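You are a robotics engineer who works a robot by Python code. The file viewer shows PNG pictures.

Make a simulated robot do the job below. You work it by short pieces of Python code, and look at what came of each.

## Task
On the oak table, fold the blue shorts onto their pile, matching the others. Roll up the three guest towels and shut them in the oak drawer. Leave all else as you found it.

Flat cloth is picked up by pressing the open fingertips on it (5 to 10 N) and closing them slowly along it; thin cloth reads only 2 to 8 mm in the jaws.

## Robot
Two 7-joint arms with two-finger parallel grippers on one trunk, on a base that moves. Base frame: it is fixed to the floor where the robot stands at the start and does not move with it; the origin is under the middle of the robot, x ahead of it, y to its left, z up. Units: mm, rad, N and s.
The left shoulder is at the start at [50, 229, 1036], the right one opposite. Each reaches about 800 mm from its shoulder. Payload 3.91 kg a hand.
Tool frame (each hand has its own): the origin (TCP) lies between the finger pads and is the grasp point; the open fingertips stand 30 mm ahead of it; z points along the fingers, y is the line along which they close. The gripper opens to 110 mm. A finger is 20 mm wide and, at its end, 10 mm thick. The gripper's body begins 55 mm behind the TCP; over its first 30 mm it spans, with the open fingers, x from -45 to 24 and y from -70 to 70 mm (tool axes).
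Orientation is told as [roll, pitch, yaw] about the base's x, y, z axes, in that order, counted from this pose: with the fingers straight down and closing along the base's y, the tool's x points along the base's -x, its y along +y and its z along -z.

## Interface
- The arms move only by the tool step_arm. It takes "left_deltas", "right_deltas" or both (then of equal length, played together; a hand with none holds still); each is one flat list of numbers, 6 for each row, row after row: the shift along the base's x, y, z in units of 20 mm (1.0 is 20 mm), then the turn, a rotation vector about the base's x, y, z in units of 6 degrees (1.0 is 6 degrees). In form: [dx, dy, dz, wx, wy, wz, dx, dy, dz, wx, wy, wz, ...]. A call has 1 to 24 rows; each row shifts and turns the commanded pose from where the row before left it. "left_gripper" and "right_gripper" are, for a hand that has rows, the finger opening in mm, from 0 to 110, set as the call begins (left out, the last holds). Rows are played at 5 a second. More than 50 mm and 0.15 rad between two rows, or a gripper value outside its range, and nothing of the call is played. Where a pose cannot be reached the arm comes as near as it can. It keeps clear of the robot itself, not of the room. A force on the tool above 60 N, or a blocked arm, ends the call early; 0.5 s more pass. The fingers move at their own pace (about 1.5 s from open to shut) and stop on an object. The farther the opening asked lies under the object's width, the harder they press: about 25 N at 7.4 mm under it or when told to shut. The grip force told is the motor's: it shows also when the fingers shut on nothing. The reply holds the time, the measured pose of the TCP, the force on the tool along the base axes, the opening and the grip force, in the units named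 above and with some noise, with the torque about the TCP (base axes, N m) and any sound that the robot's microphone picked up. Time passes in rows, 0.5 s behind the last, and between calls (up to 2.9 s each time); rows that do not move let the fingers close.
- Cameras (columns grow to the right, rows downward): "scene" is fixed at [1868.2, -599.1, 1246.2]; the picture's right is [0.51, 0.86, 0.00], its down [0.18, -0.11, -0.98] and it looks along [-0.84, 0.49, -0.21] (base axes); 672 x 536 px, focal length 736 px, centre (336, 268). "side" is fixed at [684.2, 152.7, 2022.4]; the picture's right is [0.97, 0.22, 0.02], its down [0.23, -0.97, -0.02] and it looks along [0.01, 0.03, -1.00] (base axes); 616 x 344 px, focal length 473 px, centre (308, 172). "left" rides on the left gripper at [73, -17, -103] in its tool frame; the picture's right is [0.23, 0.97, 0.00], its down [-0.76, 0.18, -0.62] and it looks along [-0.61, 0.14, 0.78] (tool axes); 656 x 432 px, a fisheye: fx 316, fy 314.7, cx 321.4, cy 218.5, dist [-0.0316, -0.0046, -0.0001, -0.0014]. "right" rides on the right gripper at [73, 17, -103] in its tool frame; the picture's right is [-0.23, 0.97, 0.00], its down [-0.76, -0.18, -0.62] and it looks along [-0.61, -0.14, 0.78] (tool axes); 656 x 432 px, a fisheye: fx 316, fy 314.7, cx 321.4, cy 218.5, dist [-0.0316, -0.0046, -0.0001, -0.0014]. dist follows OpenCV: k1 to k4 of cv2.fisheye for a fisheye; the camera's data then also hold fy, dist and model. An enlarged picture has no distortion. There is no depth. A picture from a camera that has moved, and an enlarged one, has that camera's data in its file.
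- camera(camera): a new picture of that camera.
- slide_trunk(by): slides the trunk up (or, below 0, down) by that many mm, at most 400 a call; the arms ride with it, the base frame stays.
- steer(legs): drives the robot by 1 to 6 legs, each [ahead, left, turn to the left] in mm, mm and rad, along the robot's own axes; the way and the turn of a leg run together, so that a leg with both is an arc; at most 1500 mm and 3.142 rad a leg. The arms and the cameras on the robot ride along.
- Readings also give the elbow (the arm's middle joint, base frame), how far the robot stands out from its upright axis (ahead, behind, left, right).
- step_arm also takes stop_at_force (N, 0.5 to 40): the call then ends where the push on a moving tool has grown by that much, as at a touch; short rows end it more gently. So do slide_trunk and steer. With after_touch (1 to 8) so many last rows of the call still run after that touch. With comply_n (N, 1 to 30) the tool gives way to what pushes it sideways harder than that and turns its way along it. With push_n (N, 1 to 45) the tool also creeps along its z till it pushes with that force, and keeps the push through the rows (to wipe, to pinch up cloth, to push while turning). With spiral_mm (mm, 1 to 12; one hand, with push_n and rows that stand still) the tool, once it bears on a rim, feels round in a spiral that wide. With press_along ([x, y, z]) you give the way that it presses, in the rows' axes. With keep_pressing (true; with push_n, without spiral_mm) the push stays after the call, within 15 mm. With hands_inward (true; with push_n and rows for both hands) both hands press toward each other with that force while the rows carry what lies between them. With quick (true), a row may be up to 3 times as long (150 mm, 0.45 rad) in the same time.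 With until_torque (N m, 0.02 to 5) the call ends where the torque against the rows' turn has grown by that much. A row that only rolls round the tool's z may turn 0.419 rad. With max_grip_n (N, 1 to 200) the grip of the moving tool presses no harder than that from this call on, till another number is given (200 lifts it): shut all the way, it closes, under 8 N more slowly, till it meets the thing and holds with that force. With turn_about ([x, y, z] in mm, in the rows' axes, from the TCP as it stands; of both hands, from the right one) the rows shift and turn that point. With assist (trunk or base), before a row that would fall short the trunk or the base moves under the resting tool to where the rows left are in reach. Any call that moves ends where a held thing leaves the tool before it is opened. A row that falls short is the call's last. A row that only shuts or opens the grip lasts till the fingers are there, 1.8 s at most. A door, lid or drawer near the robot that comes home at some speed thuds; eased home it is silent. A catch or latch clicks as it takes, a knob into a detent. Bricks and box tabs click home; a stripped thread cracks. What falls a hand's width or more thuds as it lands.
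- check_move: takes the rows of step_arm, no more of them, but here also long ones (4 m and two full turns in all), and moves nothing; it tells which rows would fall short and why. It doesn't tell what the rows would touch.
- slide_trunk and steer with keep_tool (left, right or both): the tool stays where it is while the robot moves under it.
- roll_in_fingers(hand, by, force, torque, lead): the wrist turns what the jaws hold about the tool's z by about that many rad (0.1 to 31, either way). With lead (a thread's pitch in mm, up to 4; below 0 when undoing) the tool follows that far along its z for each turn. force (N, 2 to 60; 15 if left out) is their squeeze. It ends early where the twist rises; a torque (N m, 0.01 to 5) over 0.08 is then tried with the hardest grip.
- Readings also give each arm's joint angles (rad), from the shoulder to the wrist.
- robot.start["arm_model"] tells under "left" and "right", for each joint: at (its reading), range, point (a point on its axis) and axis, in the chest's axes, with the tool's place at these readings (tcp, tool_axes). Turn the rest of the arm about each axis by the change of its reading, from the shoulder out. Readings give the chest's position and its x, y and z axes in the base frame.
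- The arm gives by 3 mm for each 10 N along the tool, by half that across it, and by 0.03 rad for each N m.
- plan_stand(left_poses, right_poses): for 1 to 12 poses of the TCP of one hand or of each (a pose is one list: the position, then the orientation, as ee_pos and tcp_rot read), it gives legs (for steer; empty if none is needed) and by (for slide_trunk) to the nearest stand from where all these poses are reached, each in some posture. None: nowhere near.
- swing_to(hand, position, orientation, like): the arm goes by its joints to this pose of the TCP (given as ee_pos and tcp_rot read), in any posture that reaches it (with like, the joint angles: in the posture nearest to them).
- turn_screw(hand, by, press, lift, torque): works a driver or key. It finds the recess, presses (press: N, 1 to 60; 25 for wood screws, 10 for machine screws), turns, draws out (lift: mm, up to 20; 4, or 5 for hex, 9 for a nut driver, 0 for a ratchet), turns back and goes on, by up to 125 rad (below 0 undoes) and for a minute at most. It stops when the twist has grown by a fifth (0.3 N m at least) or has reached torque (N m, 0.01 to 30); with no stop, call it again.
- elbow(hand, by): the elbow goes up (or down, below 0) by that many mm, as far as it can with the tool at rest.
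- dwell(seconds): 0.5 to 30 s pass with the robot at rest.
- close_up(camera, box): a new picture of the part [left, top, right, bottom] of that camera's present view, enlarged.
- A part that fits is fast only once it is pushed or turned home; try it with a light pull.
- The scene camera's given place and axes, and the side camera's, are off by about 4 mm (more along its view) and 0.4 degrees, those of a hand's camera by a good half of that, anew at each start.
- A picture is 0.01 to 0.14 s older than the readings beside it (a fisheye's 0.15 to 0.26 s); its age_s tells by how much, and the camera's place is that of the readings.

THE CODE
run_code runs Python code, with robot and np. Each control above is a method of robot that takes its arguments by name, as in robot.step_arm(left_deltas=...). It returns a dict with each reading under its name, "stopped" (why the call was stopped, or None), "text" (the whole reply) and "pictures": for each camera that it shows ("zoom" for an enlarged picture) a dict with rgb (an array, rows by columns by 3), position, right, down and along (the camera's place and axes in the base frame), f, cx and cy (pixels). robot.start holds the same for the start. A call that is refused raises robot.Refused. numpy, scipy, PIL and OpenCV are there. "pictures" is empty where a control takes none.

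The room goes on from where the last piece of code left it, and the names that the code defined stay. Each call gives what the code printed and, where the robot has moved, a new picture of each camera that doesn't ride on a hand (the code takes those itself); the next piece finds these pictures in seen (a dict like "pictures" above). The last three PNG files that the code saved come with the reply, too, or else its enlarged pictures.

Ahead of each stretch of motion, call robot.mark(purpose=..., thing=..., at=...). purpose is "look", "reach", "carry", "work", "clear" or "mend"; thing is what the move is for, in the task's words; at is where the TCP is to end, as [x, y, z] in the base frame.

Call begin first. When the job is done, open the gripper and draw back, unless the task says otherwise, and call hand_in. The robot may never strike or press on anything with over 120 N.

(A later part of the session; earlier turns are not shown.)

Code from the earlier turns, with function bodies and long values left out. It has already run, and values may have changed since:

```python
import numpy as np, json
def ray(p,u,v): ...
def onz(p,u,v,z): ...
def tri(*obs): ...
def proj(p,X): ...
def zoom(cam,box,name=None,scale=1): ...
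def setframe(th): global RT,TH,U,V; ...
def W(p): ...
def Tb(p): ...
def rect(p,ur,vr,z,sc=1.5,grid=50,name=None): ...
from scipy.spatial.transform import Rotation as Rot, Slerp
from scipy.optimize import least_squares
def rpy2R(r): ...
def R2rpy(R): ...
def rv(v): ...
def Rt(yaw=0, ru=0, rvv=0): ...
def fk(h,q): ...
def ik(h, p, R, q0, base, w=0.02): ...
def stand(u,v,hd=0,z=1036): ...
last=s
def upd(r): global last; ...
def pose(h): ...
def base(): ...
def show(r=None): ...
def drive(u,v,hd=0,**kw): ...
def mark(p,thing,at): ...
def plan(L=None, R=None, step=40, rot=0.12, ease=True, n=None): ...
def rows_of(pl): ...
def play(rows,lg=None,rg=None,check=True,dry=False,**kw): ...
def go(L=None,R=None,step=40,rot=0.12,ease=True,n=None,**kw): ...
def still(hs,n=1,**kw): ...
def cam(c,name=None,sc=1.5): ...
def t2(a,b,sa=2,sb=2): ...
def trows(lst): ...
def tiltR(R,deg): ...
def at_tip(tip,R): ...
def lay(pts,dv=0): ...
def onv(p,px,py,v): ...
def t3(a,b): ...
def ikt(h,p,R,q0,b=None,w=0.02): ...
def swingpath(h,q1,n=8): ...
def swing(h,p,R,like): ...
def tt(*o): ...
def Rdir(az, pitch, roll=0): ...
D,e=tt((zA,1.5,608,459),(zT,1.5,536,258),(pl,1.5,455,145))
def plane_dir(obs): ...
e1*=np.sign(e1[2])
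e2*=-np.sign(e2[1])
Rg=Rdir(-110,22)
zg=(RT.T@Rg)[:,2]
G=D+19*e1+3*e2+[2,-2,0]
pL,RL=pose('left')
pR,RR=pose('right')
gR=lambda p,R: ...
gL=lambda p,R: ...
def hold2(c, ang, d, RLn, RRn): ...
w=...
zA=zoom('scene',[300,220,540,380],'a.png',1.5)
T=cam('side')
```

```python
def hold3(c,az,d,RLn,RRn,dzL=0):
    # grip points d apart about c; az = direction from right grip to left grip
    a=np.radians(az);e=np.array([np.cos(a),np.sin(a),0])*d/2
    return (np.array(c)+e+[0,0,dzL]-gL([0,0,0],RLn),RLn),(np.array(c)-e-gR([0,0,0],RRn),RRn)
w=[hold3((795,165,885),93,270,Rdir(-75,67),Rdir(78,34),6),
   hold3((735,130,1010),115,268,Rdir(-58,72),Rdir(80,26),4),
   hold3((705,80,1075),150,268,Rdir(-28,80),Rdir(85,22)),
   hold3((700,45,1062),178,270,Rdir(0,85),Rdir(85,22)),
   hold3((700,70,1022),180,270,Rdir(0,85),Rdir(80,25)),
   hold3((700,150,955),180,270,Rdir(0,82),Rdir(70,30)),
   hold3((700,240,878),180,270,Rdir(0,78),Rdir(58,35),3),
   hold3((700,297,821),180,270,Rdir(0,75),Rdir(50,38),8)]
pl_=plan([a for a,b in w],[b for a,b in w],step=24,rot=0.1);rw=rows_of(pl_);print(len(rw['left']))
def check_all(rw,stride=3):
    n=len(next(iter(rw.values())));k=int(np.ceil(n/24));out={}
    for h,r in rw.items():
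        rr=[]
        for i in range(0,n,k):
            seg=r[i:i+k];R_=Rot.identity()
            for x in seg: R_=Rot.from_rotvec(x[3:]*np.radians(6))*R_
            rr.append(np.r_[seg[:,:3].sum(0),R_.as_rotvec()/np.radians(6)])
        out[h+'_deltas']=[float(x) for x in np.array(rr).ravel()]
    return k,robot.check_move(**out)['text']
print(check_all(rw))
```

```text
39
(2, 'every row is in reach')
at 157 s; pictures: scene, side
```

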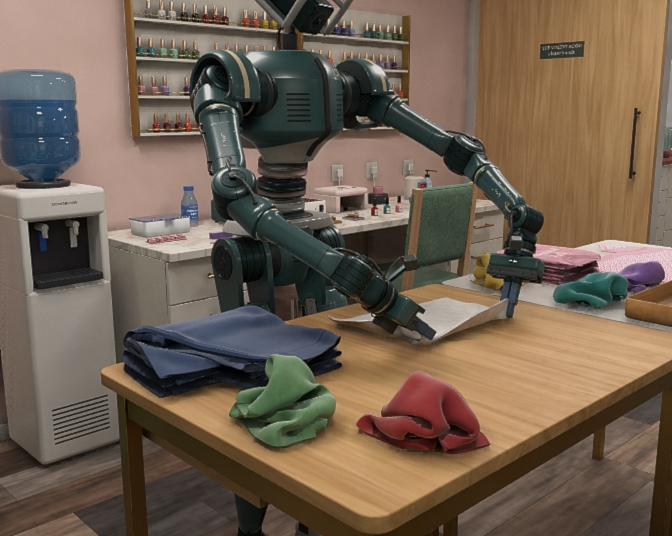

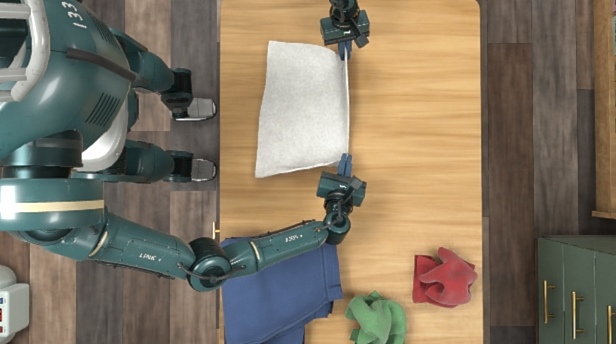

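```python
mark('work','guest towel',(565,297,840))
play(rw);show()
zA=zoom('scene',[300,220,540,380],'a.png',1.5)
T=cam('side');rect(T,(480,980),(0,400),800,sc=2,name='b.png')
```

```text
L [555.1 296.6 835.6] z [ 0.26 -0.   -0.97] y [ 0.01 -1.    0.  ] F [ 4.7 -2.1  8.6] w 3.0 g 25.4 q [ 1.1   0.6  -2.08  2.07 -2.62  1.22  1.85]
R [830.2 291.1 836.4] z [ 0.5   0.6  -0.62] y [ 0.77 -0.64 -0.  ] F [-4.4 -2.7  0.7] w 3.0 g 24.8 q [ 0.89 -0.05 -1.49  0.72 -2.13  0.24 -0.  ]
base [256.3 174. ] 0.4 chest z 1280.8 t 165.5 stopped None
  >> left joints allow a turn about the tool's z of: [5.236, -1.745] | right joints allow a turn about the tool's z of: [3.665, -4.363] | stops so far: 1
at 166 s; pictures: scene, side, a.png, b.png
```

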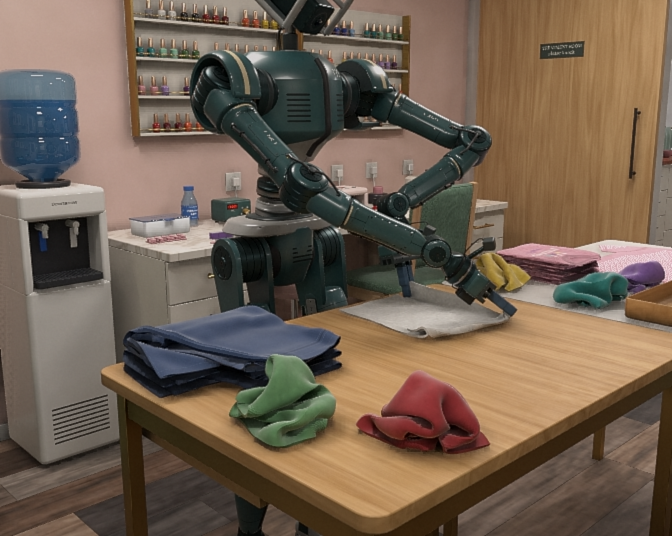

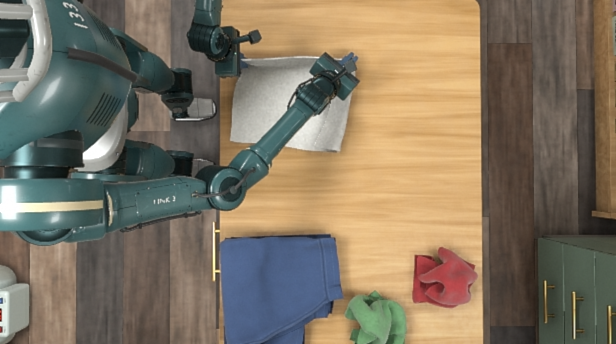

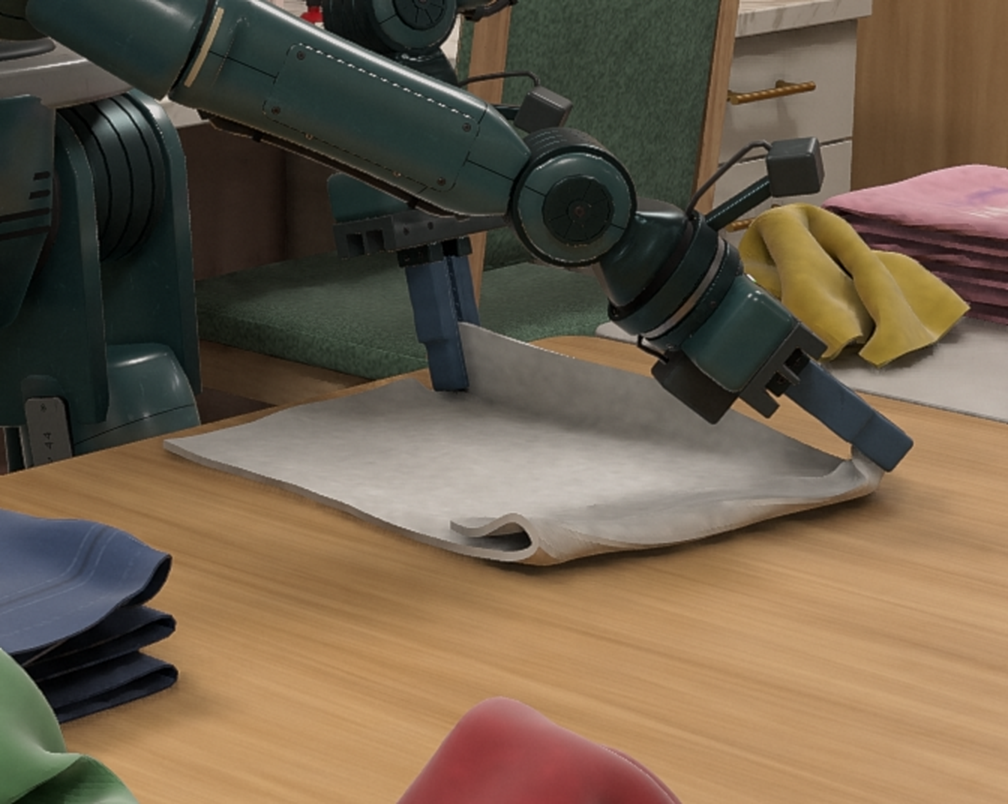

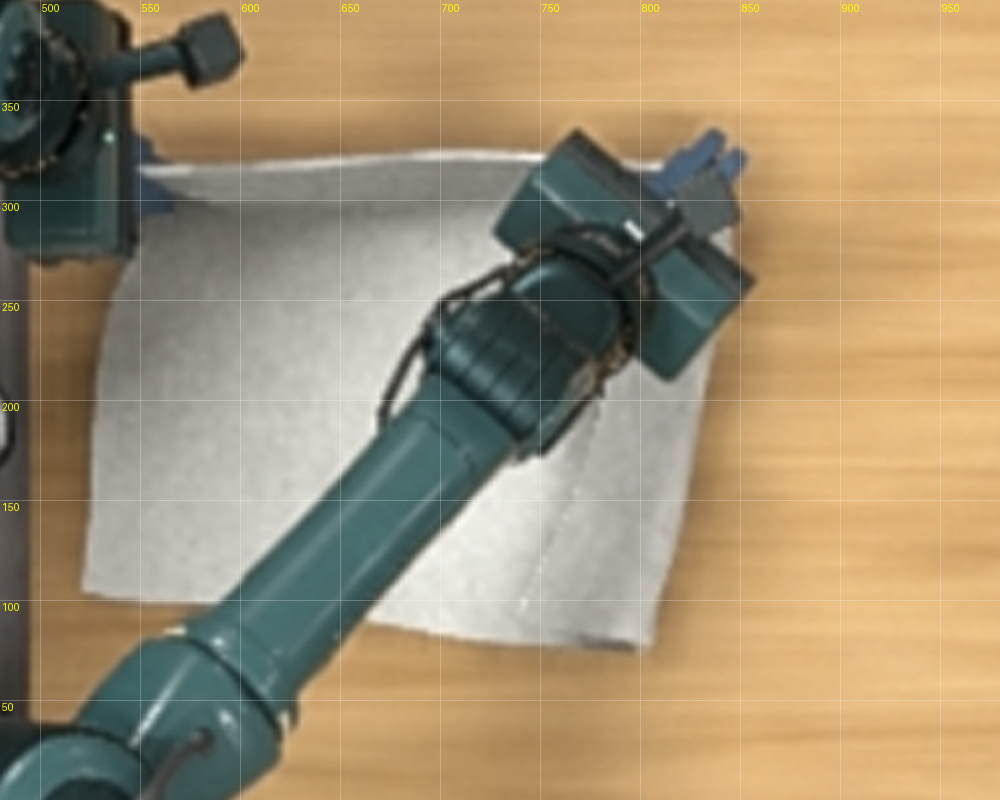

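```python
mark('clear','guest towel',(560,370,900))
pL,RL=pose('left');pR,RR=pose('right')
go(L=[(pL+[0,8,5],None),(pL+[0,42,10],None),(pL+[10,62,55],Rdir(-30,65))],R=[(pR+[0,2,4],None),(pR+[0,0,30],None),(pR+[-45,-50,80],None)],step=18,lg=40,rg=40)
mark('reach','guest towel',(545,125,830))
go(L=[((565,385,900),Rdir(-65,45)),((555,365,880),Rdir(-90,33))],R=[((650,110,915),Rdir(72,35)),((545,70,880),Rdir(90,33))],step=35,rot=0.13);show()
zA=zoom('scene',[300,220,540,380],'a.png',1.5)
T=cam('side');rect(T,(480,980),(0,400),800,sc=2,name='b.png')
pl=cam('left','c.png');pr=cam('right')
```

```text
L [555.8 364.5 879.8] z [ 0.   -0.84 -0.54] y [-1.   -0.   -0.01] F [ 0.1  1.  -0.3] w 40.0 g 0.0 q [ 1.44  0.99 -2.55  1.82 -2.87 -0.5   0.44]
R [544.6  70.8 880.3] z [ 0.    0.84 -0.54] y [1.   0.   0.01] F [-0.1 -2.7 -0.2] w 40.0 g 0.0 q [ 1.39  0.8  -2.52  1.92 -2.33 -0.31  0.01]
base [256.2 174.1] 0.4 chest z 1281.7 t 170.5 stopped None
  >> left joints allow a turn about the tool's z of: [3.316, -2.443] | right joints allow a turn about the tool's z of: [2.967, -3.491] | stops so far: 1
at 170 s; pictures: scene, side, a.png, b.png, c.png
```

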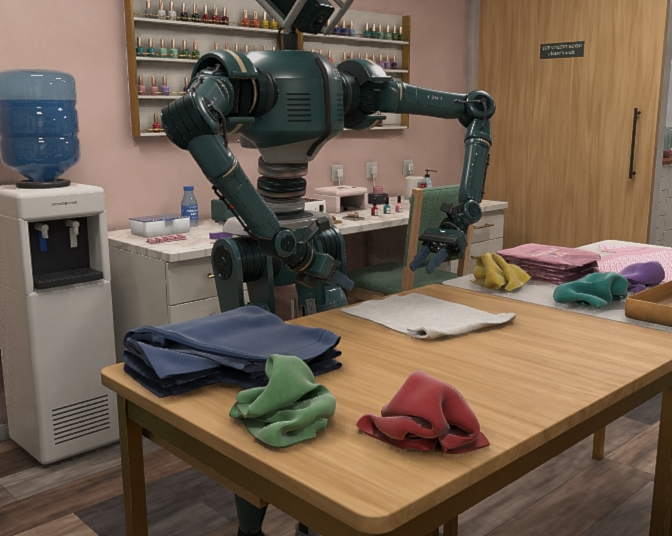

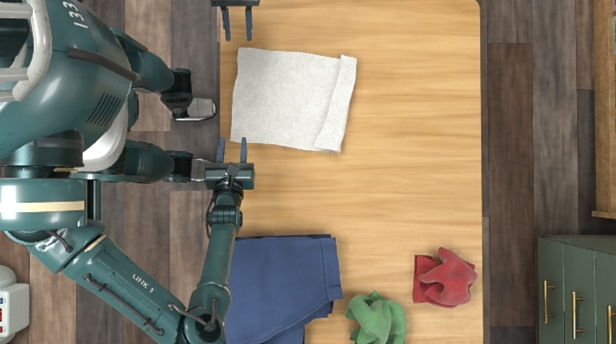

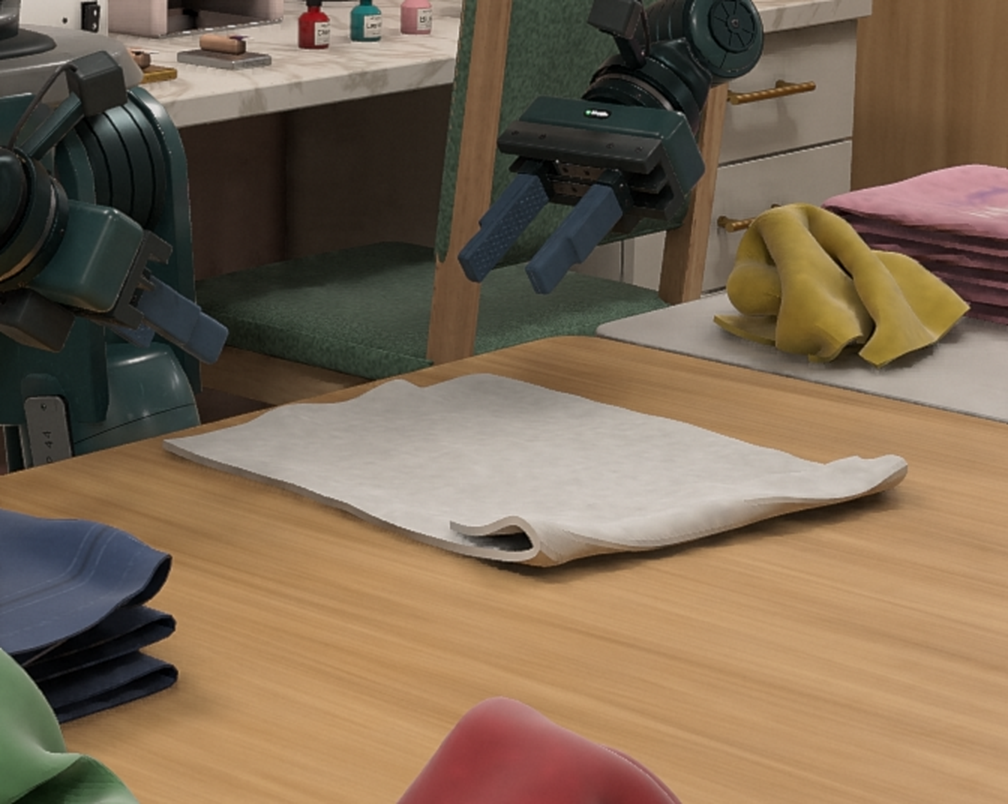

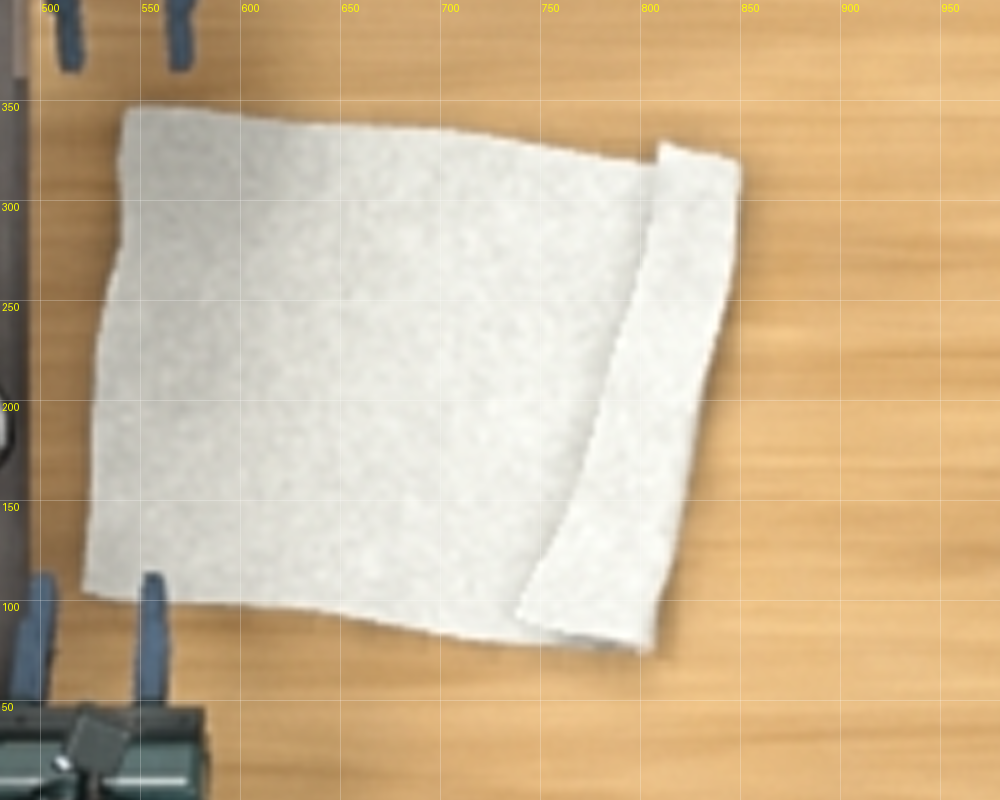

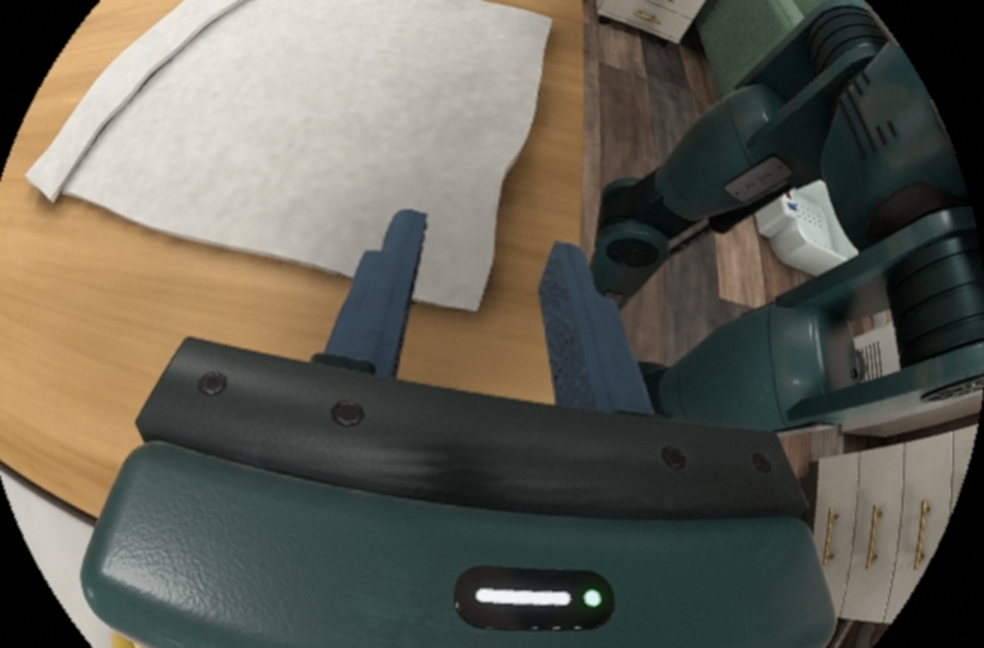

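```python
rect(pl,(490,640),(240,380),801,sc=5,grid=10,name='a.png');rect(pr,(490,640),(60,200),801,sc=5,grid=10,name='b.png')
for h,p,Rm in(('left',(560,335,850),Rdir(-94,28)),('right',(543,112,850),Rdir(86,28))):
    q0=np.array(last[h+'_joint angles'])
    for q7 in(-2.2,-2.6):
        seed=np.r_[q0[:4],q0[4]+q0[6]-q7,0.35,q7]
        def f(q):
            b=base();Rb=rv([0,0,b[2]]);a,bb,_=fk(h,q)
            return np.r_[(Rb@a+[b[0],b[1],b[3]]-W(p))/100,Rot.from_matrix(Rb@bb@Rm.T).as_rotvec()*2,0.5*(q[6]-q7)]
        r=least_squares(f,seed);print(h,q7,r.x,round(r.cost,6))
    swingpath(h,r.x,6)
```

```text
left -2.2 [ 0.8   1.02 -1.76  1.64 -0.42  0.65 -2.2 ] 0.0
left -2.6 [ 1.17  0.92 -2.28  1.64  0.12  0.61 -2.6 ] 0.0
0.0 [554. 365. 880.] [ 0.01 -0.84 -0.54] elbow [ 477.  658. 1241.]
0.17 [603. 380. 856.] [ 0.24 -0.74 -0.63] elbow [ 479.  656. 1233.]
0.33 [617. 406. 825.] [ 0.3  -0.58 -0.76] elbow [ 481.  653. 1225.]
0.5 [600. 420. 800.] [ 0.19 -0.49 -0.85] elbow [ 482.  650. 1217.]
0.67 [568. 409. 793.] [ 0.01 -0.53 -0.85] elbow [ 483.  647. 1208.]
0.83 [548. 374. 811.] [-0.11 -0.69 -0.71] elbow [ 483.  644. 1199.]
1.0 [560. 335. 850.] [-0.06 -0.88 -0.47] elbow [ 482.  641. 1190.]
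right -2.2 [ 0.75  0.88 -1.8   1.81 -0.34  0.22 -2.2 ] 0.0
right -2.6 [ 0.87  0.85 -1.96  1.81  0.12  0.21 -2.6 ] 0.0
0.0 [544.  71. 880.] [ 0.    0.84 -0.54] elbow [ 527. -267. 1225.]
0.17 [563.  73. 863.] [ 0.11  0.8  -0.59] elbow [ 521. -268. 1208.]
0.33 [567.  72. 845.] [ 0.15  0.75 -0.64] elbow [ 513. -269. 1192.]
0.5 [559.  75. 832.] [ 0.11  0.73 -0.67] elbow [ 505. -271. 1176.]
0.67 [547.  83. 828.] [ 0.06  0.75 -0.66] elbow [ 495. -272. 1162.]
0.83 [539.  98. 835.] [ 0.03  0.81 -0.58] elbow [ 484. -273. 1148.]
1.0 [543. 112. 850.] [ 0.06  0.88 -0.47] elbow [ 472. -275. 1136.]
at 170 s; pictures: a.png, b.png
```

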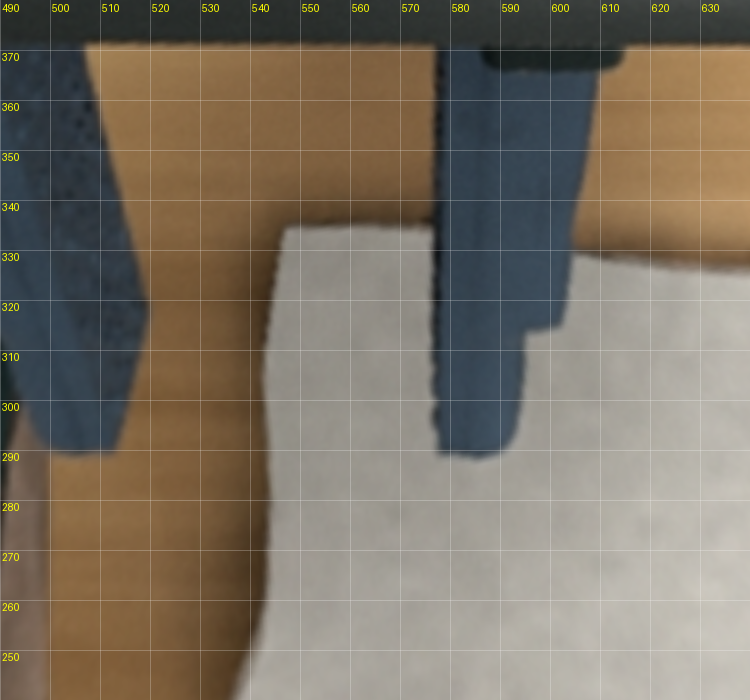

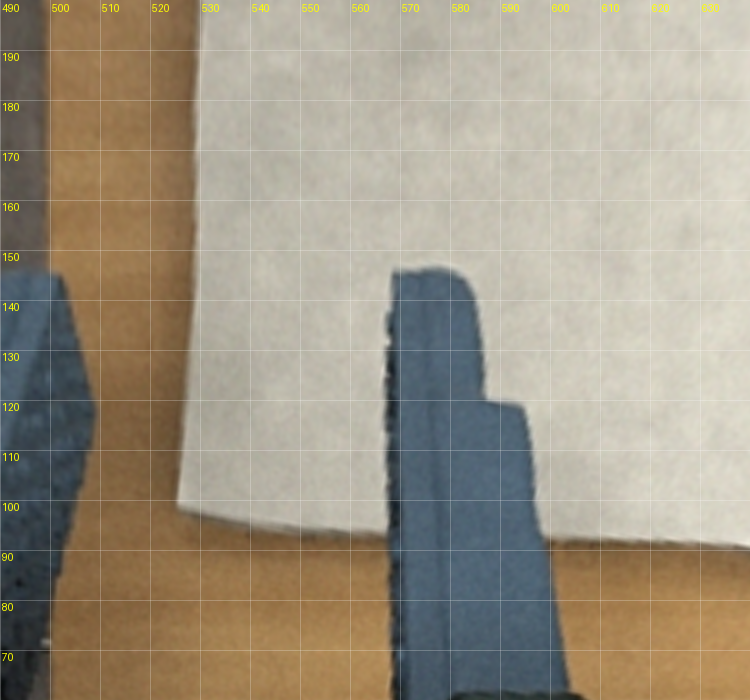

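```python
def ikq7(h,p,Rm,q7,seed):
    def f(q):
        b=base();Rb=rv([0,0,b[2]]);a,bb,_=fk(h,q)
        return np.r_[(Rb@a+[b[0],b[1],b[3]]-W(p))/100,Rot.from_matrix(Rb@bb@Rm.T).as_rotvec()*2,0.5*(q[6]-q7)]
    r=least_squares(f,seed);return r.x,r.cost
tl=((562,335,930),Rdir(-92,42));tr=((545,105,880),Rdir(87,30))
ql,c1=ikq7('left',*tl,-2.4,np.array([1.1,0.9,-2.2,1.7,0,0.4,-2.4]));qr,c2=ikq7('right',*tr,-2.6,np.array([0.9,0.85,-1.96,1.8,0.1,0.2,-2.6]))
print(ql,c1,qr,c2);swingpath('left',ql,6);swingpath('right',qr,6)
```

```text
[ 1.75  0.89 -2.7   2.04  0.14  0.27 -2.4 ] 3.2832243518630993e-18 [ 1.05  0.89 -2.09  1.92  0.19  0.16 -2.6 ] 1.4249603271129065e-29
0.0 [554. 365. 880.] [ 0.01 -0.84 -0.54] elbow [ 477.  658. 1241.]
0.17 [598. 365. 886.] [ 0.22 -0.79 -0.58] elbow [ 483.  656. 1250.]
0.33 [620. 376. 882.] [ 0.31 -0.68 -0.66] elbow [ 488.  653. 1259.]
0.5 [618. 385. 876.] [ 0.28 -0.59 -0.76] elbow [ 493.  650. 1269.]
0.67 [598. 382. 879.] [ 0.17 -0.57 -0.81] elbow [ 497.  647. 1279.]
0.83 [574. 364. 897.] [ 0.04 -0.63 -0.78] elbow [ 500.  644. 1289.]
1.0 [562. 335. 930.] [-0.03 -0.74 -0.67] elbow [ 503.  641. 1300.]
0.0 [544.  71. 880.] [ 0.    0.84 -0.54] elbow [ 527. -267. 1225.]
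0.17 [563.  71. 870.] [ 0.11  0.8  -0.59] elbow [ 521. -270. 1214.]
0.33 [569.  69. 858.] [ 0.15  0.75 -0.64] elbow [ 515. -272. 1204.]
0.5 [563.  69. 850.] [ 0.13  0.73 -0.67] elbow [ 509. -275. 1195.]
0.67 [551.  77. 850.] [ 0.07  0.74 -0.66] elbow [ 502. -278. 1186.]
0.83 [543.  90. 861.] [ 0.03  0.8  -0.6 ] elbow [ 494. -280. 1178.]
1.0 [545. 105. 880.] [ 0.05  0.86 -0.5 ] elbow [ 487. -283. 1170.]
at 170 s; pictures: none, as the robot has not moved
```

```python
tl=((562,335,925),Rdir(-92,38))
ql,c1=ikq7('left',*tl,-2.1,np.array([1.1,0.9,-2.2,1.7,0,0.4,-2.1]));print(ql);swingpath('left',ql,6)
swing('left',*tl,ql);swing('right',*tr,qr);show()
```

```text
[ 1.55  1.03 -2.46  1.99 -0.26  0.35 -2.1 ]
0.0 [554. 365. 880.] [ 0.01 -0.84 -0.54] elbow [ 477.  658. 1241.]
0.17 [598. 368. 882.] [ 0.22 -0.79 -0.58] elbow [ 477.  659. 1245.]
0.33 [620. 380. 877.] [ 0.32 -0.68 -0.65] elbow [ 476.  660. 1249.]
0.5 [619. 389. 871.] [ 0.3  -0.6  -0.74] elbow [ 475.  661. 1252.]
0.67 [601. 385. 873.] [ 0.2  -0.59 -0.78] elbow [ 474.  663. 1256.]
0.83 [578. 365. 890.] [ 0.06 -0.66 -0.75] elbow [ 473.  664. 1259.]
1.0 [562. 335. 925.] [-0.03 -0.79 -0.62] elbow [ 472.  665. 1263.]
L [562.1 334.8 925.4] z [-0.03 -0.79 -0.62] y [-1.    0.04  0.  ] F [ 0.3  0.7 -0.3] w 40.0 g 0.2 q [ 1.55  1.04 -2.45  2.   -0.31  0.35 -2.05]
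R [545.3 105.6 880. ] z [ 0.05  0.86 -0.5 ] y [ 1.   -0.05  0.  ] F [-0.6 -2.5  0.1] w 40.0 g 0.1 q [ 1.03  0.9  -2.06  1.93  0.06  0.15 -2.48]
base [256.2 174.1] 0.4 chest z 1280.7 t 178.1 stopped None
  >> stops so far: 1
at 178 s; pictures: scene, side
```

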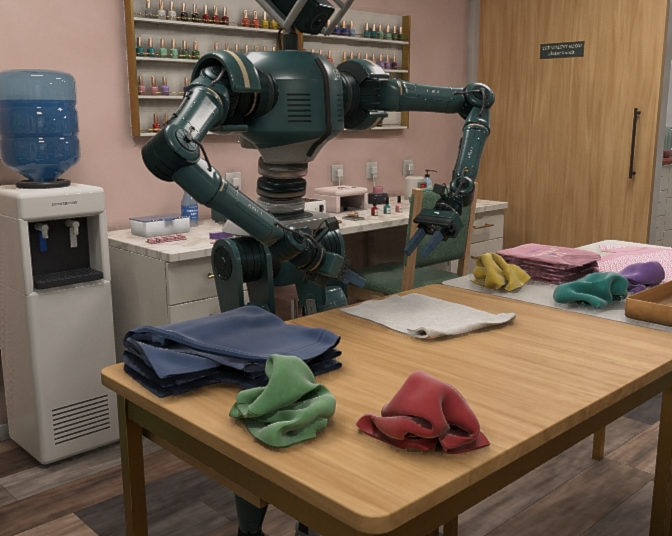

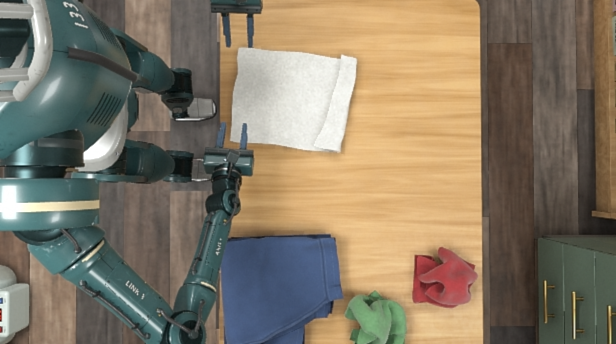

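```python
def at_corner(c,R): return (np.array(c,float)-(RT.T@R)@np.array([-10,0,30]),R)
RLp=Rdir(-93,28,4);RRp=Rdir(87,28,-4)
go(L=[at_corner((554,290,845),RLp),at_corner((554,287,809),RLp)],R=[at_corner((538,143,830),RRp),at_corner((538,145,808),RRp)],step=18,rot=0.08);show()
still(['left','right'],5,push_n=6,press_along=[0,0,-1]);show()
pl=cam('left','a.png');pr=cam('right','b.png')
zA=zoom('scene',[310,240,470,340],'c.png',1.5)
```

```text
L [554.8 308.7 831.7] z [-0.04 -0.88 -0.47] y [-0.99  0.08 -0.06] F [ 0.3  0.4 -0.1] w 40.0 g 0.2 q [ 0.91  0.92 -1.98  1.63 -0.14  0.53 -2.49]
R [536.2 123.5 830.1] z [ 0.04  0.88 -0.47] y [ 1.   -0.02  0.06] F [-0.7 -2.6  0.1] w 40.0 g 0.1 q [ 0.79  0.81 -1.9   1.74 -0.    0.22 -2.59]
base [256.2 174.1] 0.4 chest z 1280.7 t 180.0 stopped None
  >> left joints allow a turn about the tool's z of: [1.047, -6.109] | right joints allow a turn about the tool's z of: [6.283, -1.396] | stops so far: 1
L [554.5 309.3 825.7] z [-0.04 -0.89 -0.46] y [-0.99  0.08 -0.06] F [-0.1  2.3  6.8] w 40.0 g 0.2 q [ 0.89  0.91 -1.96  1.6  -0.14  0.56 -2.5 ]
R [535.8 123.2 821.7] z [ 0.05  0.88 -0.47] y [ 1.   -0.02  0.06] F [-0.8 -3.7  4.7] w 40.0 g 0.1 q [ 0.76  0.79 -1.88  1.71 -0.01  0.24 -2.6 ]
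base [256.2 174.1] 0.4 chest z 1280.9 t 181.3 stopped None
  >> left joints allow a turn about the tool's z of: [1.047, -6.109] | right joints allow a turn about the tool's z of: [6.283, -1.222] | stops so far: 1
at 181 s; pictures: scene, side, a.png, b.png, c.png
```

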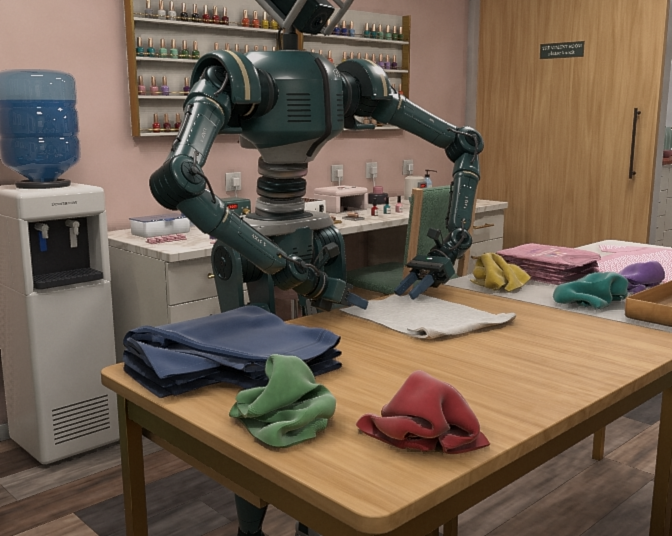

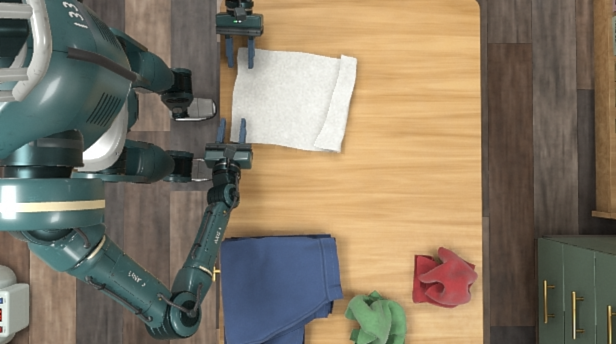

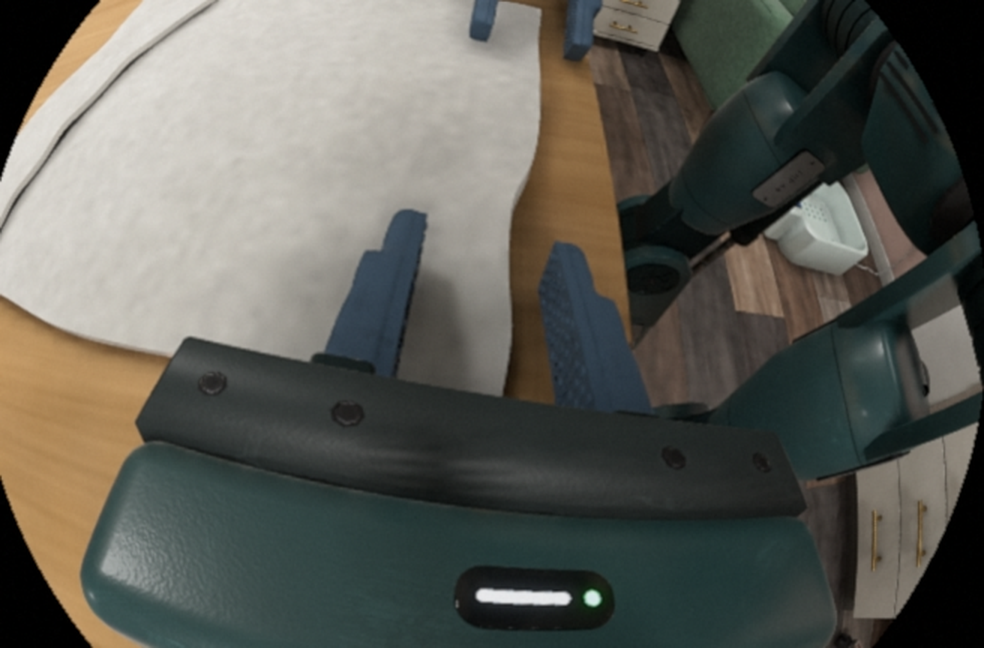

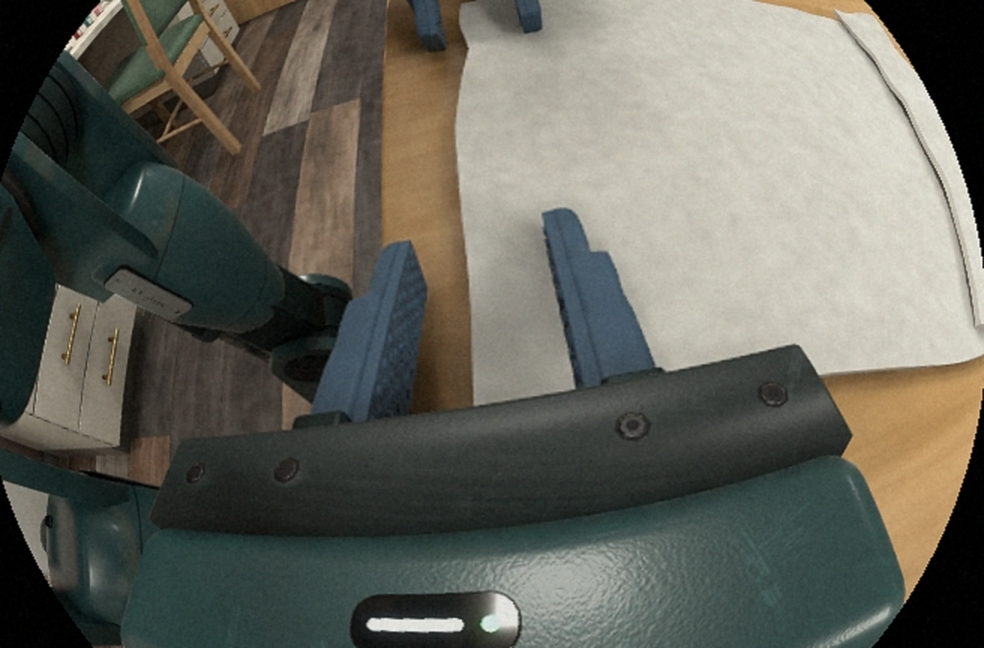

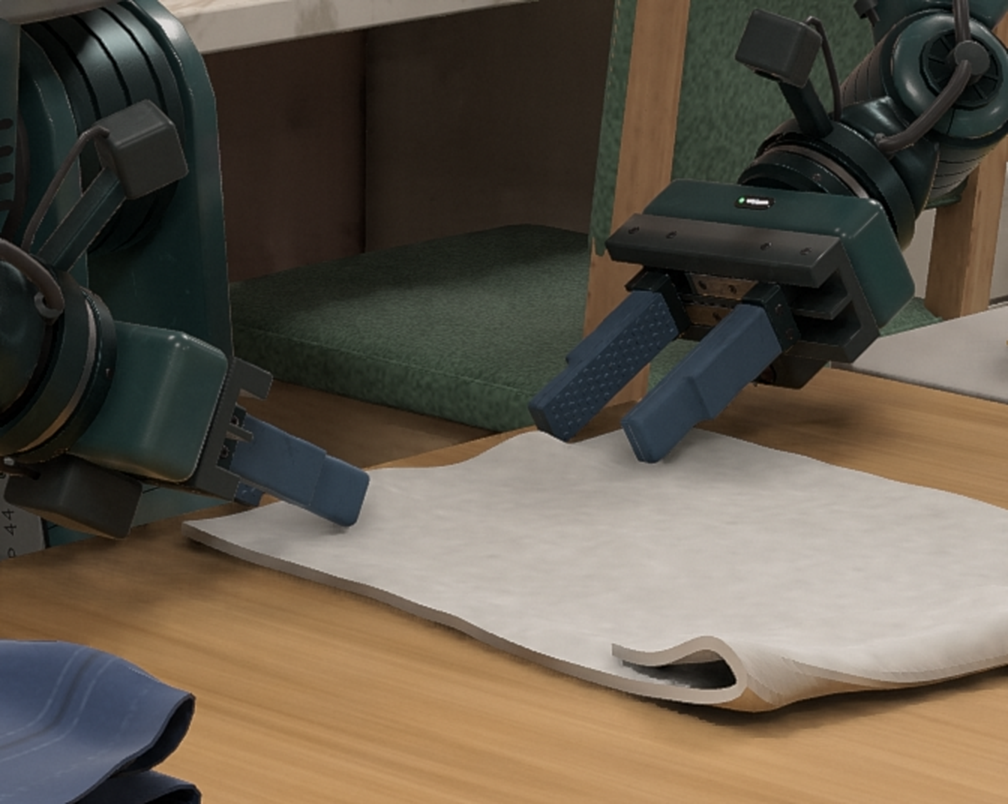

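```python
tr_=trows([[7,0,0],[5,0,0],[2,0,0],[0,0,0],[0,0,0],[0,0,0]])
play({'left':tr_,'right':tr_},lg=0,rg=0,push_n=5,press_along=[0,0,-1],check=False);show()
pl=cam('left','a.png');pr=cam('right','b.png')
zA=zoom('scene',[310,240,470,340],'c.png',1.5)
```

```text
L [567.8 308.  826.1] z [-0.04 -0.89 -0.46] y [-0.99  0.08 -0.07] F [-1.9 -0.6  4.3] w 4.1 g 24.6 q [ 0.9   0.89 -1.96  1.56 -0.14  0.58 -2.48]
R [549.  123.9 823.4] z [ 0.04  0.89 -0.46] y [ 1.   -0.02  0.06] F [-1.5 -1.8  4.7] w 3.9 g 25.1 q [ 0.79  0.78 -1.89  1.68 -0.01  0.26 -2.57]
base [256.2 174.1] 0.4 chest z 1280.6 t 182.8 stopped None
  >> left joints allow a turn about the tool's z of: [1.047, -5.934] | right joints allow a turn about the tool's z of: [6.283, -1.222] | stops so far: 1
at 183 s; pictures: scene, side, a.png, b.png, c.png
```

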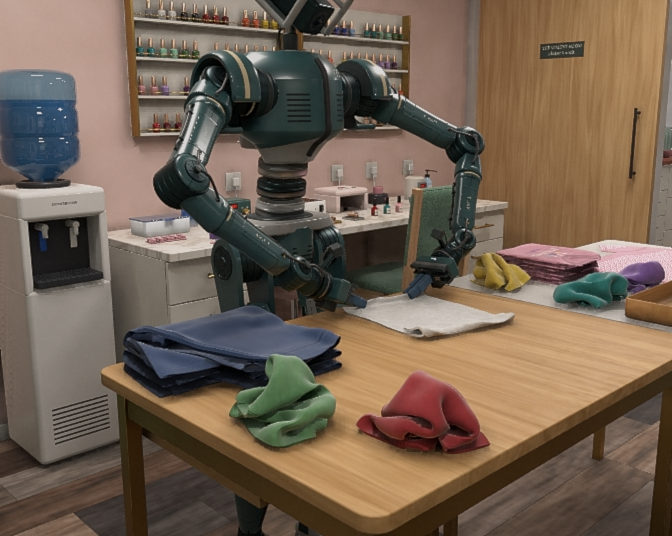

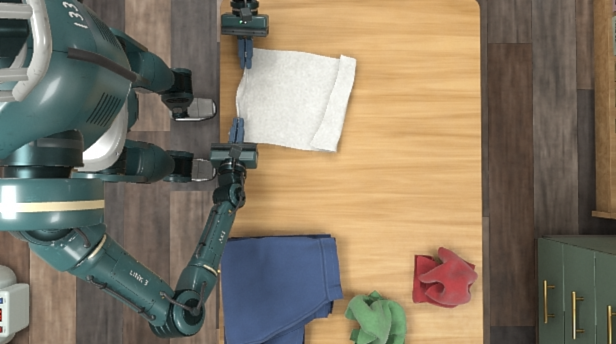

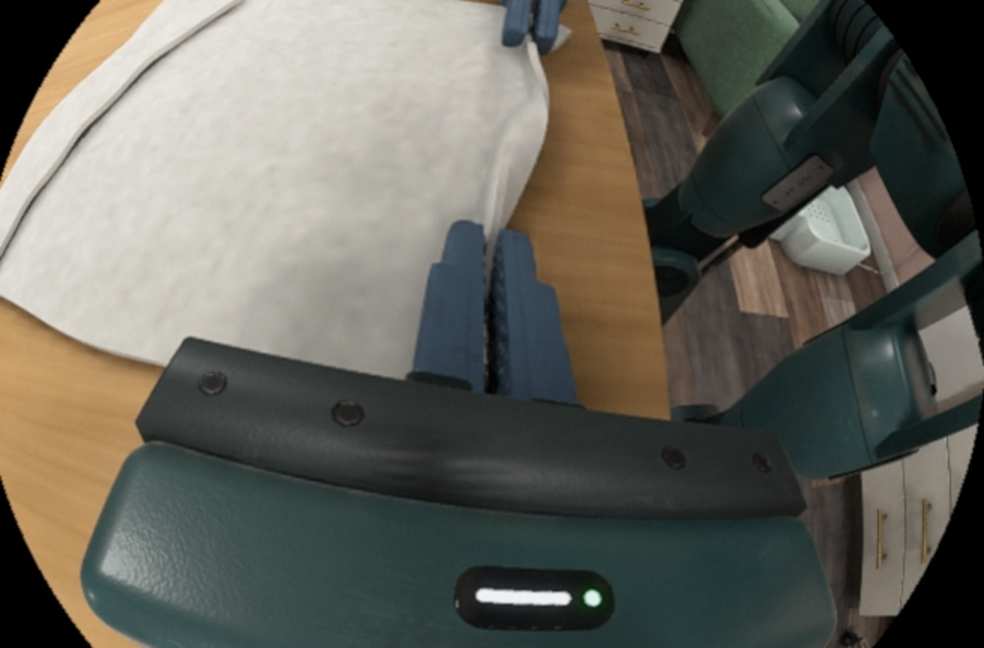

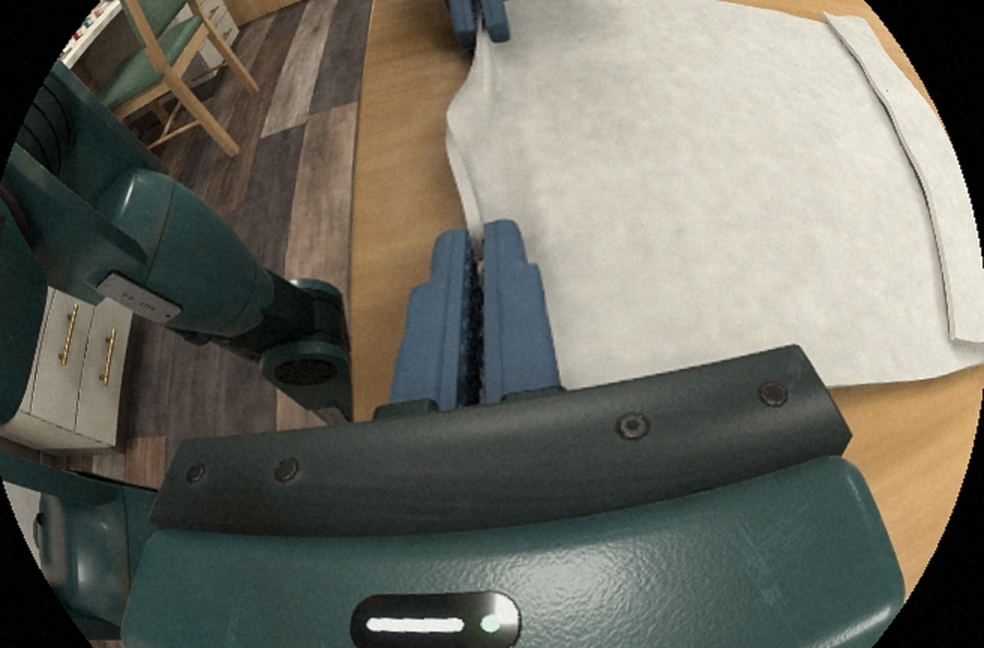

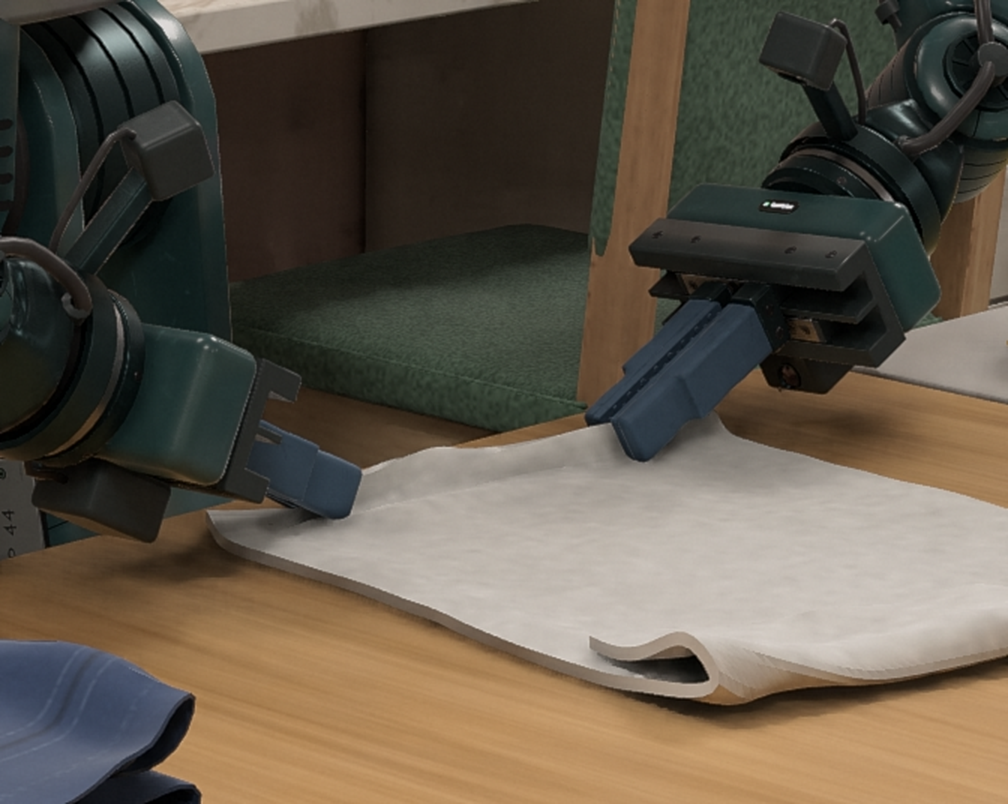

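```python
pL,RL=pose('left');pR,RR=pose('right')
gl=pL+22*(RT.T@RL)[:,2];gr=pR+22*(RT.T@RR)[:,2];DG=np.linalg.norm(gl-gr);print(gl,gr,DG)
def mand(c,pitch,phi,d,skew=0):
    Rl=Rdir(-90+skew,pitch,-phi);Rr=Rdir(90+skew,pitch,phi);a=np.radians(90+skew);e=np.array([np.cos(a),np.sin(a),0])*d/2
    return (np.array(c)+e-22*(RT.T@Rl)[:,2],Rl),(np.array(c)-e-22*(RT.T@Rr)[:,2],Rr)
def two(w): return dict(L=[a for a,b in w],R=[b for a,b in w])
mark('work','guest towel',(740,200,1110))
w=[mand((566,215,850),22,0,DG-1,-5),mand((600,210,930),6,10,DG-2,-2),mand((670,200,1030),0,60,DG-2),mand((740,195,1110),0,130,DG-2)]
go(**two(w),step=25,rot=0.13);show()
pl=cam('left','a.png');pr=cam('right','b.png')
zA=zoom('scene',[350,100,530,320],'c.png',1.5)
```

```text
[566.83 288.52 815.97] [549.96 143.4  813.25] 146.12540713357927
L [ 740.9  290.3 1107.9] z [-0.   -1.    0.01] y [0.64 0.   0.76] F [ 0.3 -0.1 -0.2] w 3.9 g 25.3 q [ 1.59  0.8  -2.19  1.5   0.48  1.04 -0.01]
R [ 741.4  100.  1107.8] z [-0.  1.  0.] y [-0.64 -0.   -0.76] F [-4.  -2.5  0.1] w 3.7 g 25.6 q [ 1.6   0.73 -2.2   1.52  0.56  0.96 -0.07]
base [256.2 174.1] 0.4 chest z 1281.7 t 187.9 stopped None
  >> left joints allow a turn about the tool's z of: [4.014, -3.142] | right joints allow a turn about the tool's z of: [3.142, -4.014] | stops so far: 1
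at 189 s; pictures: scene, side, a.png, b.png, c.png
```

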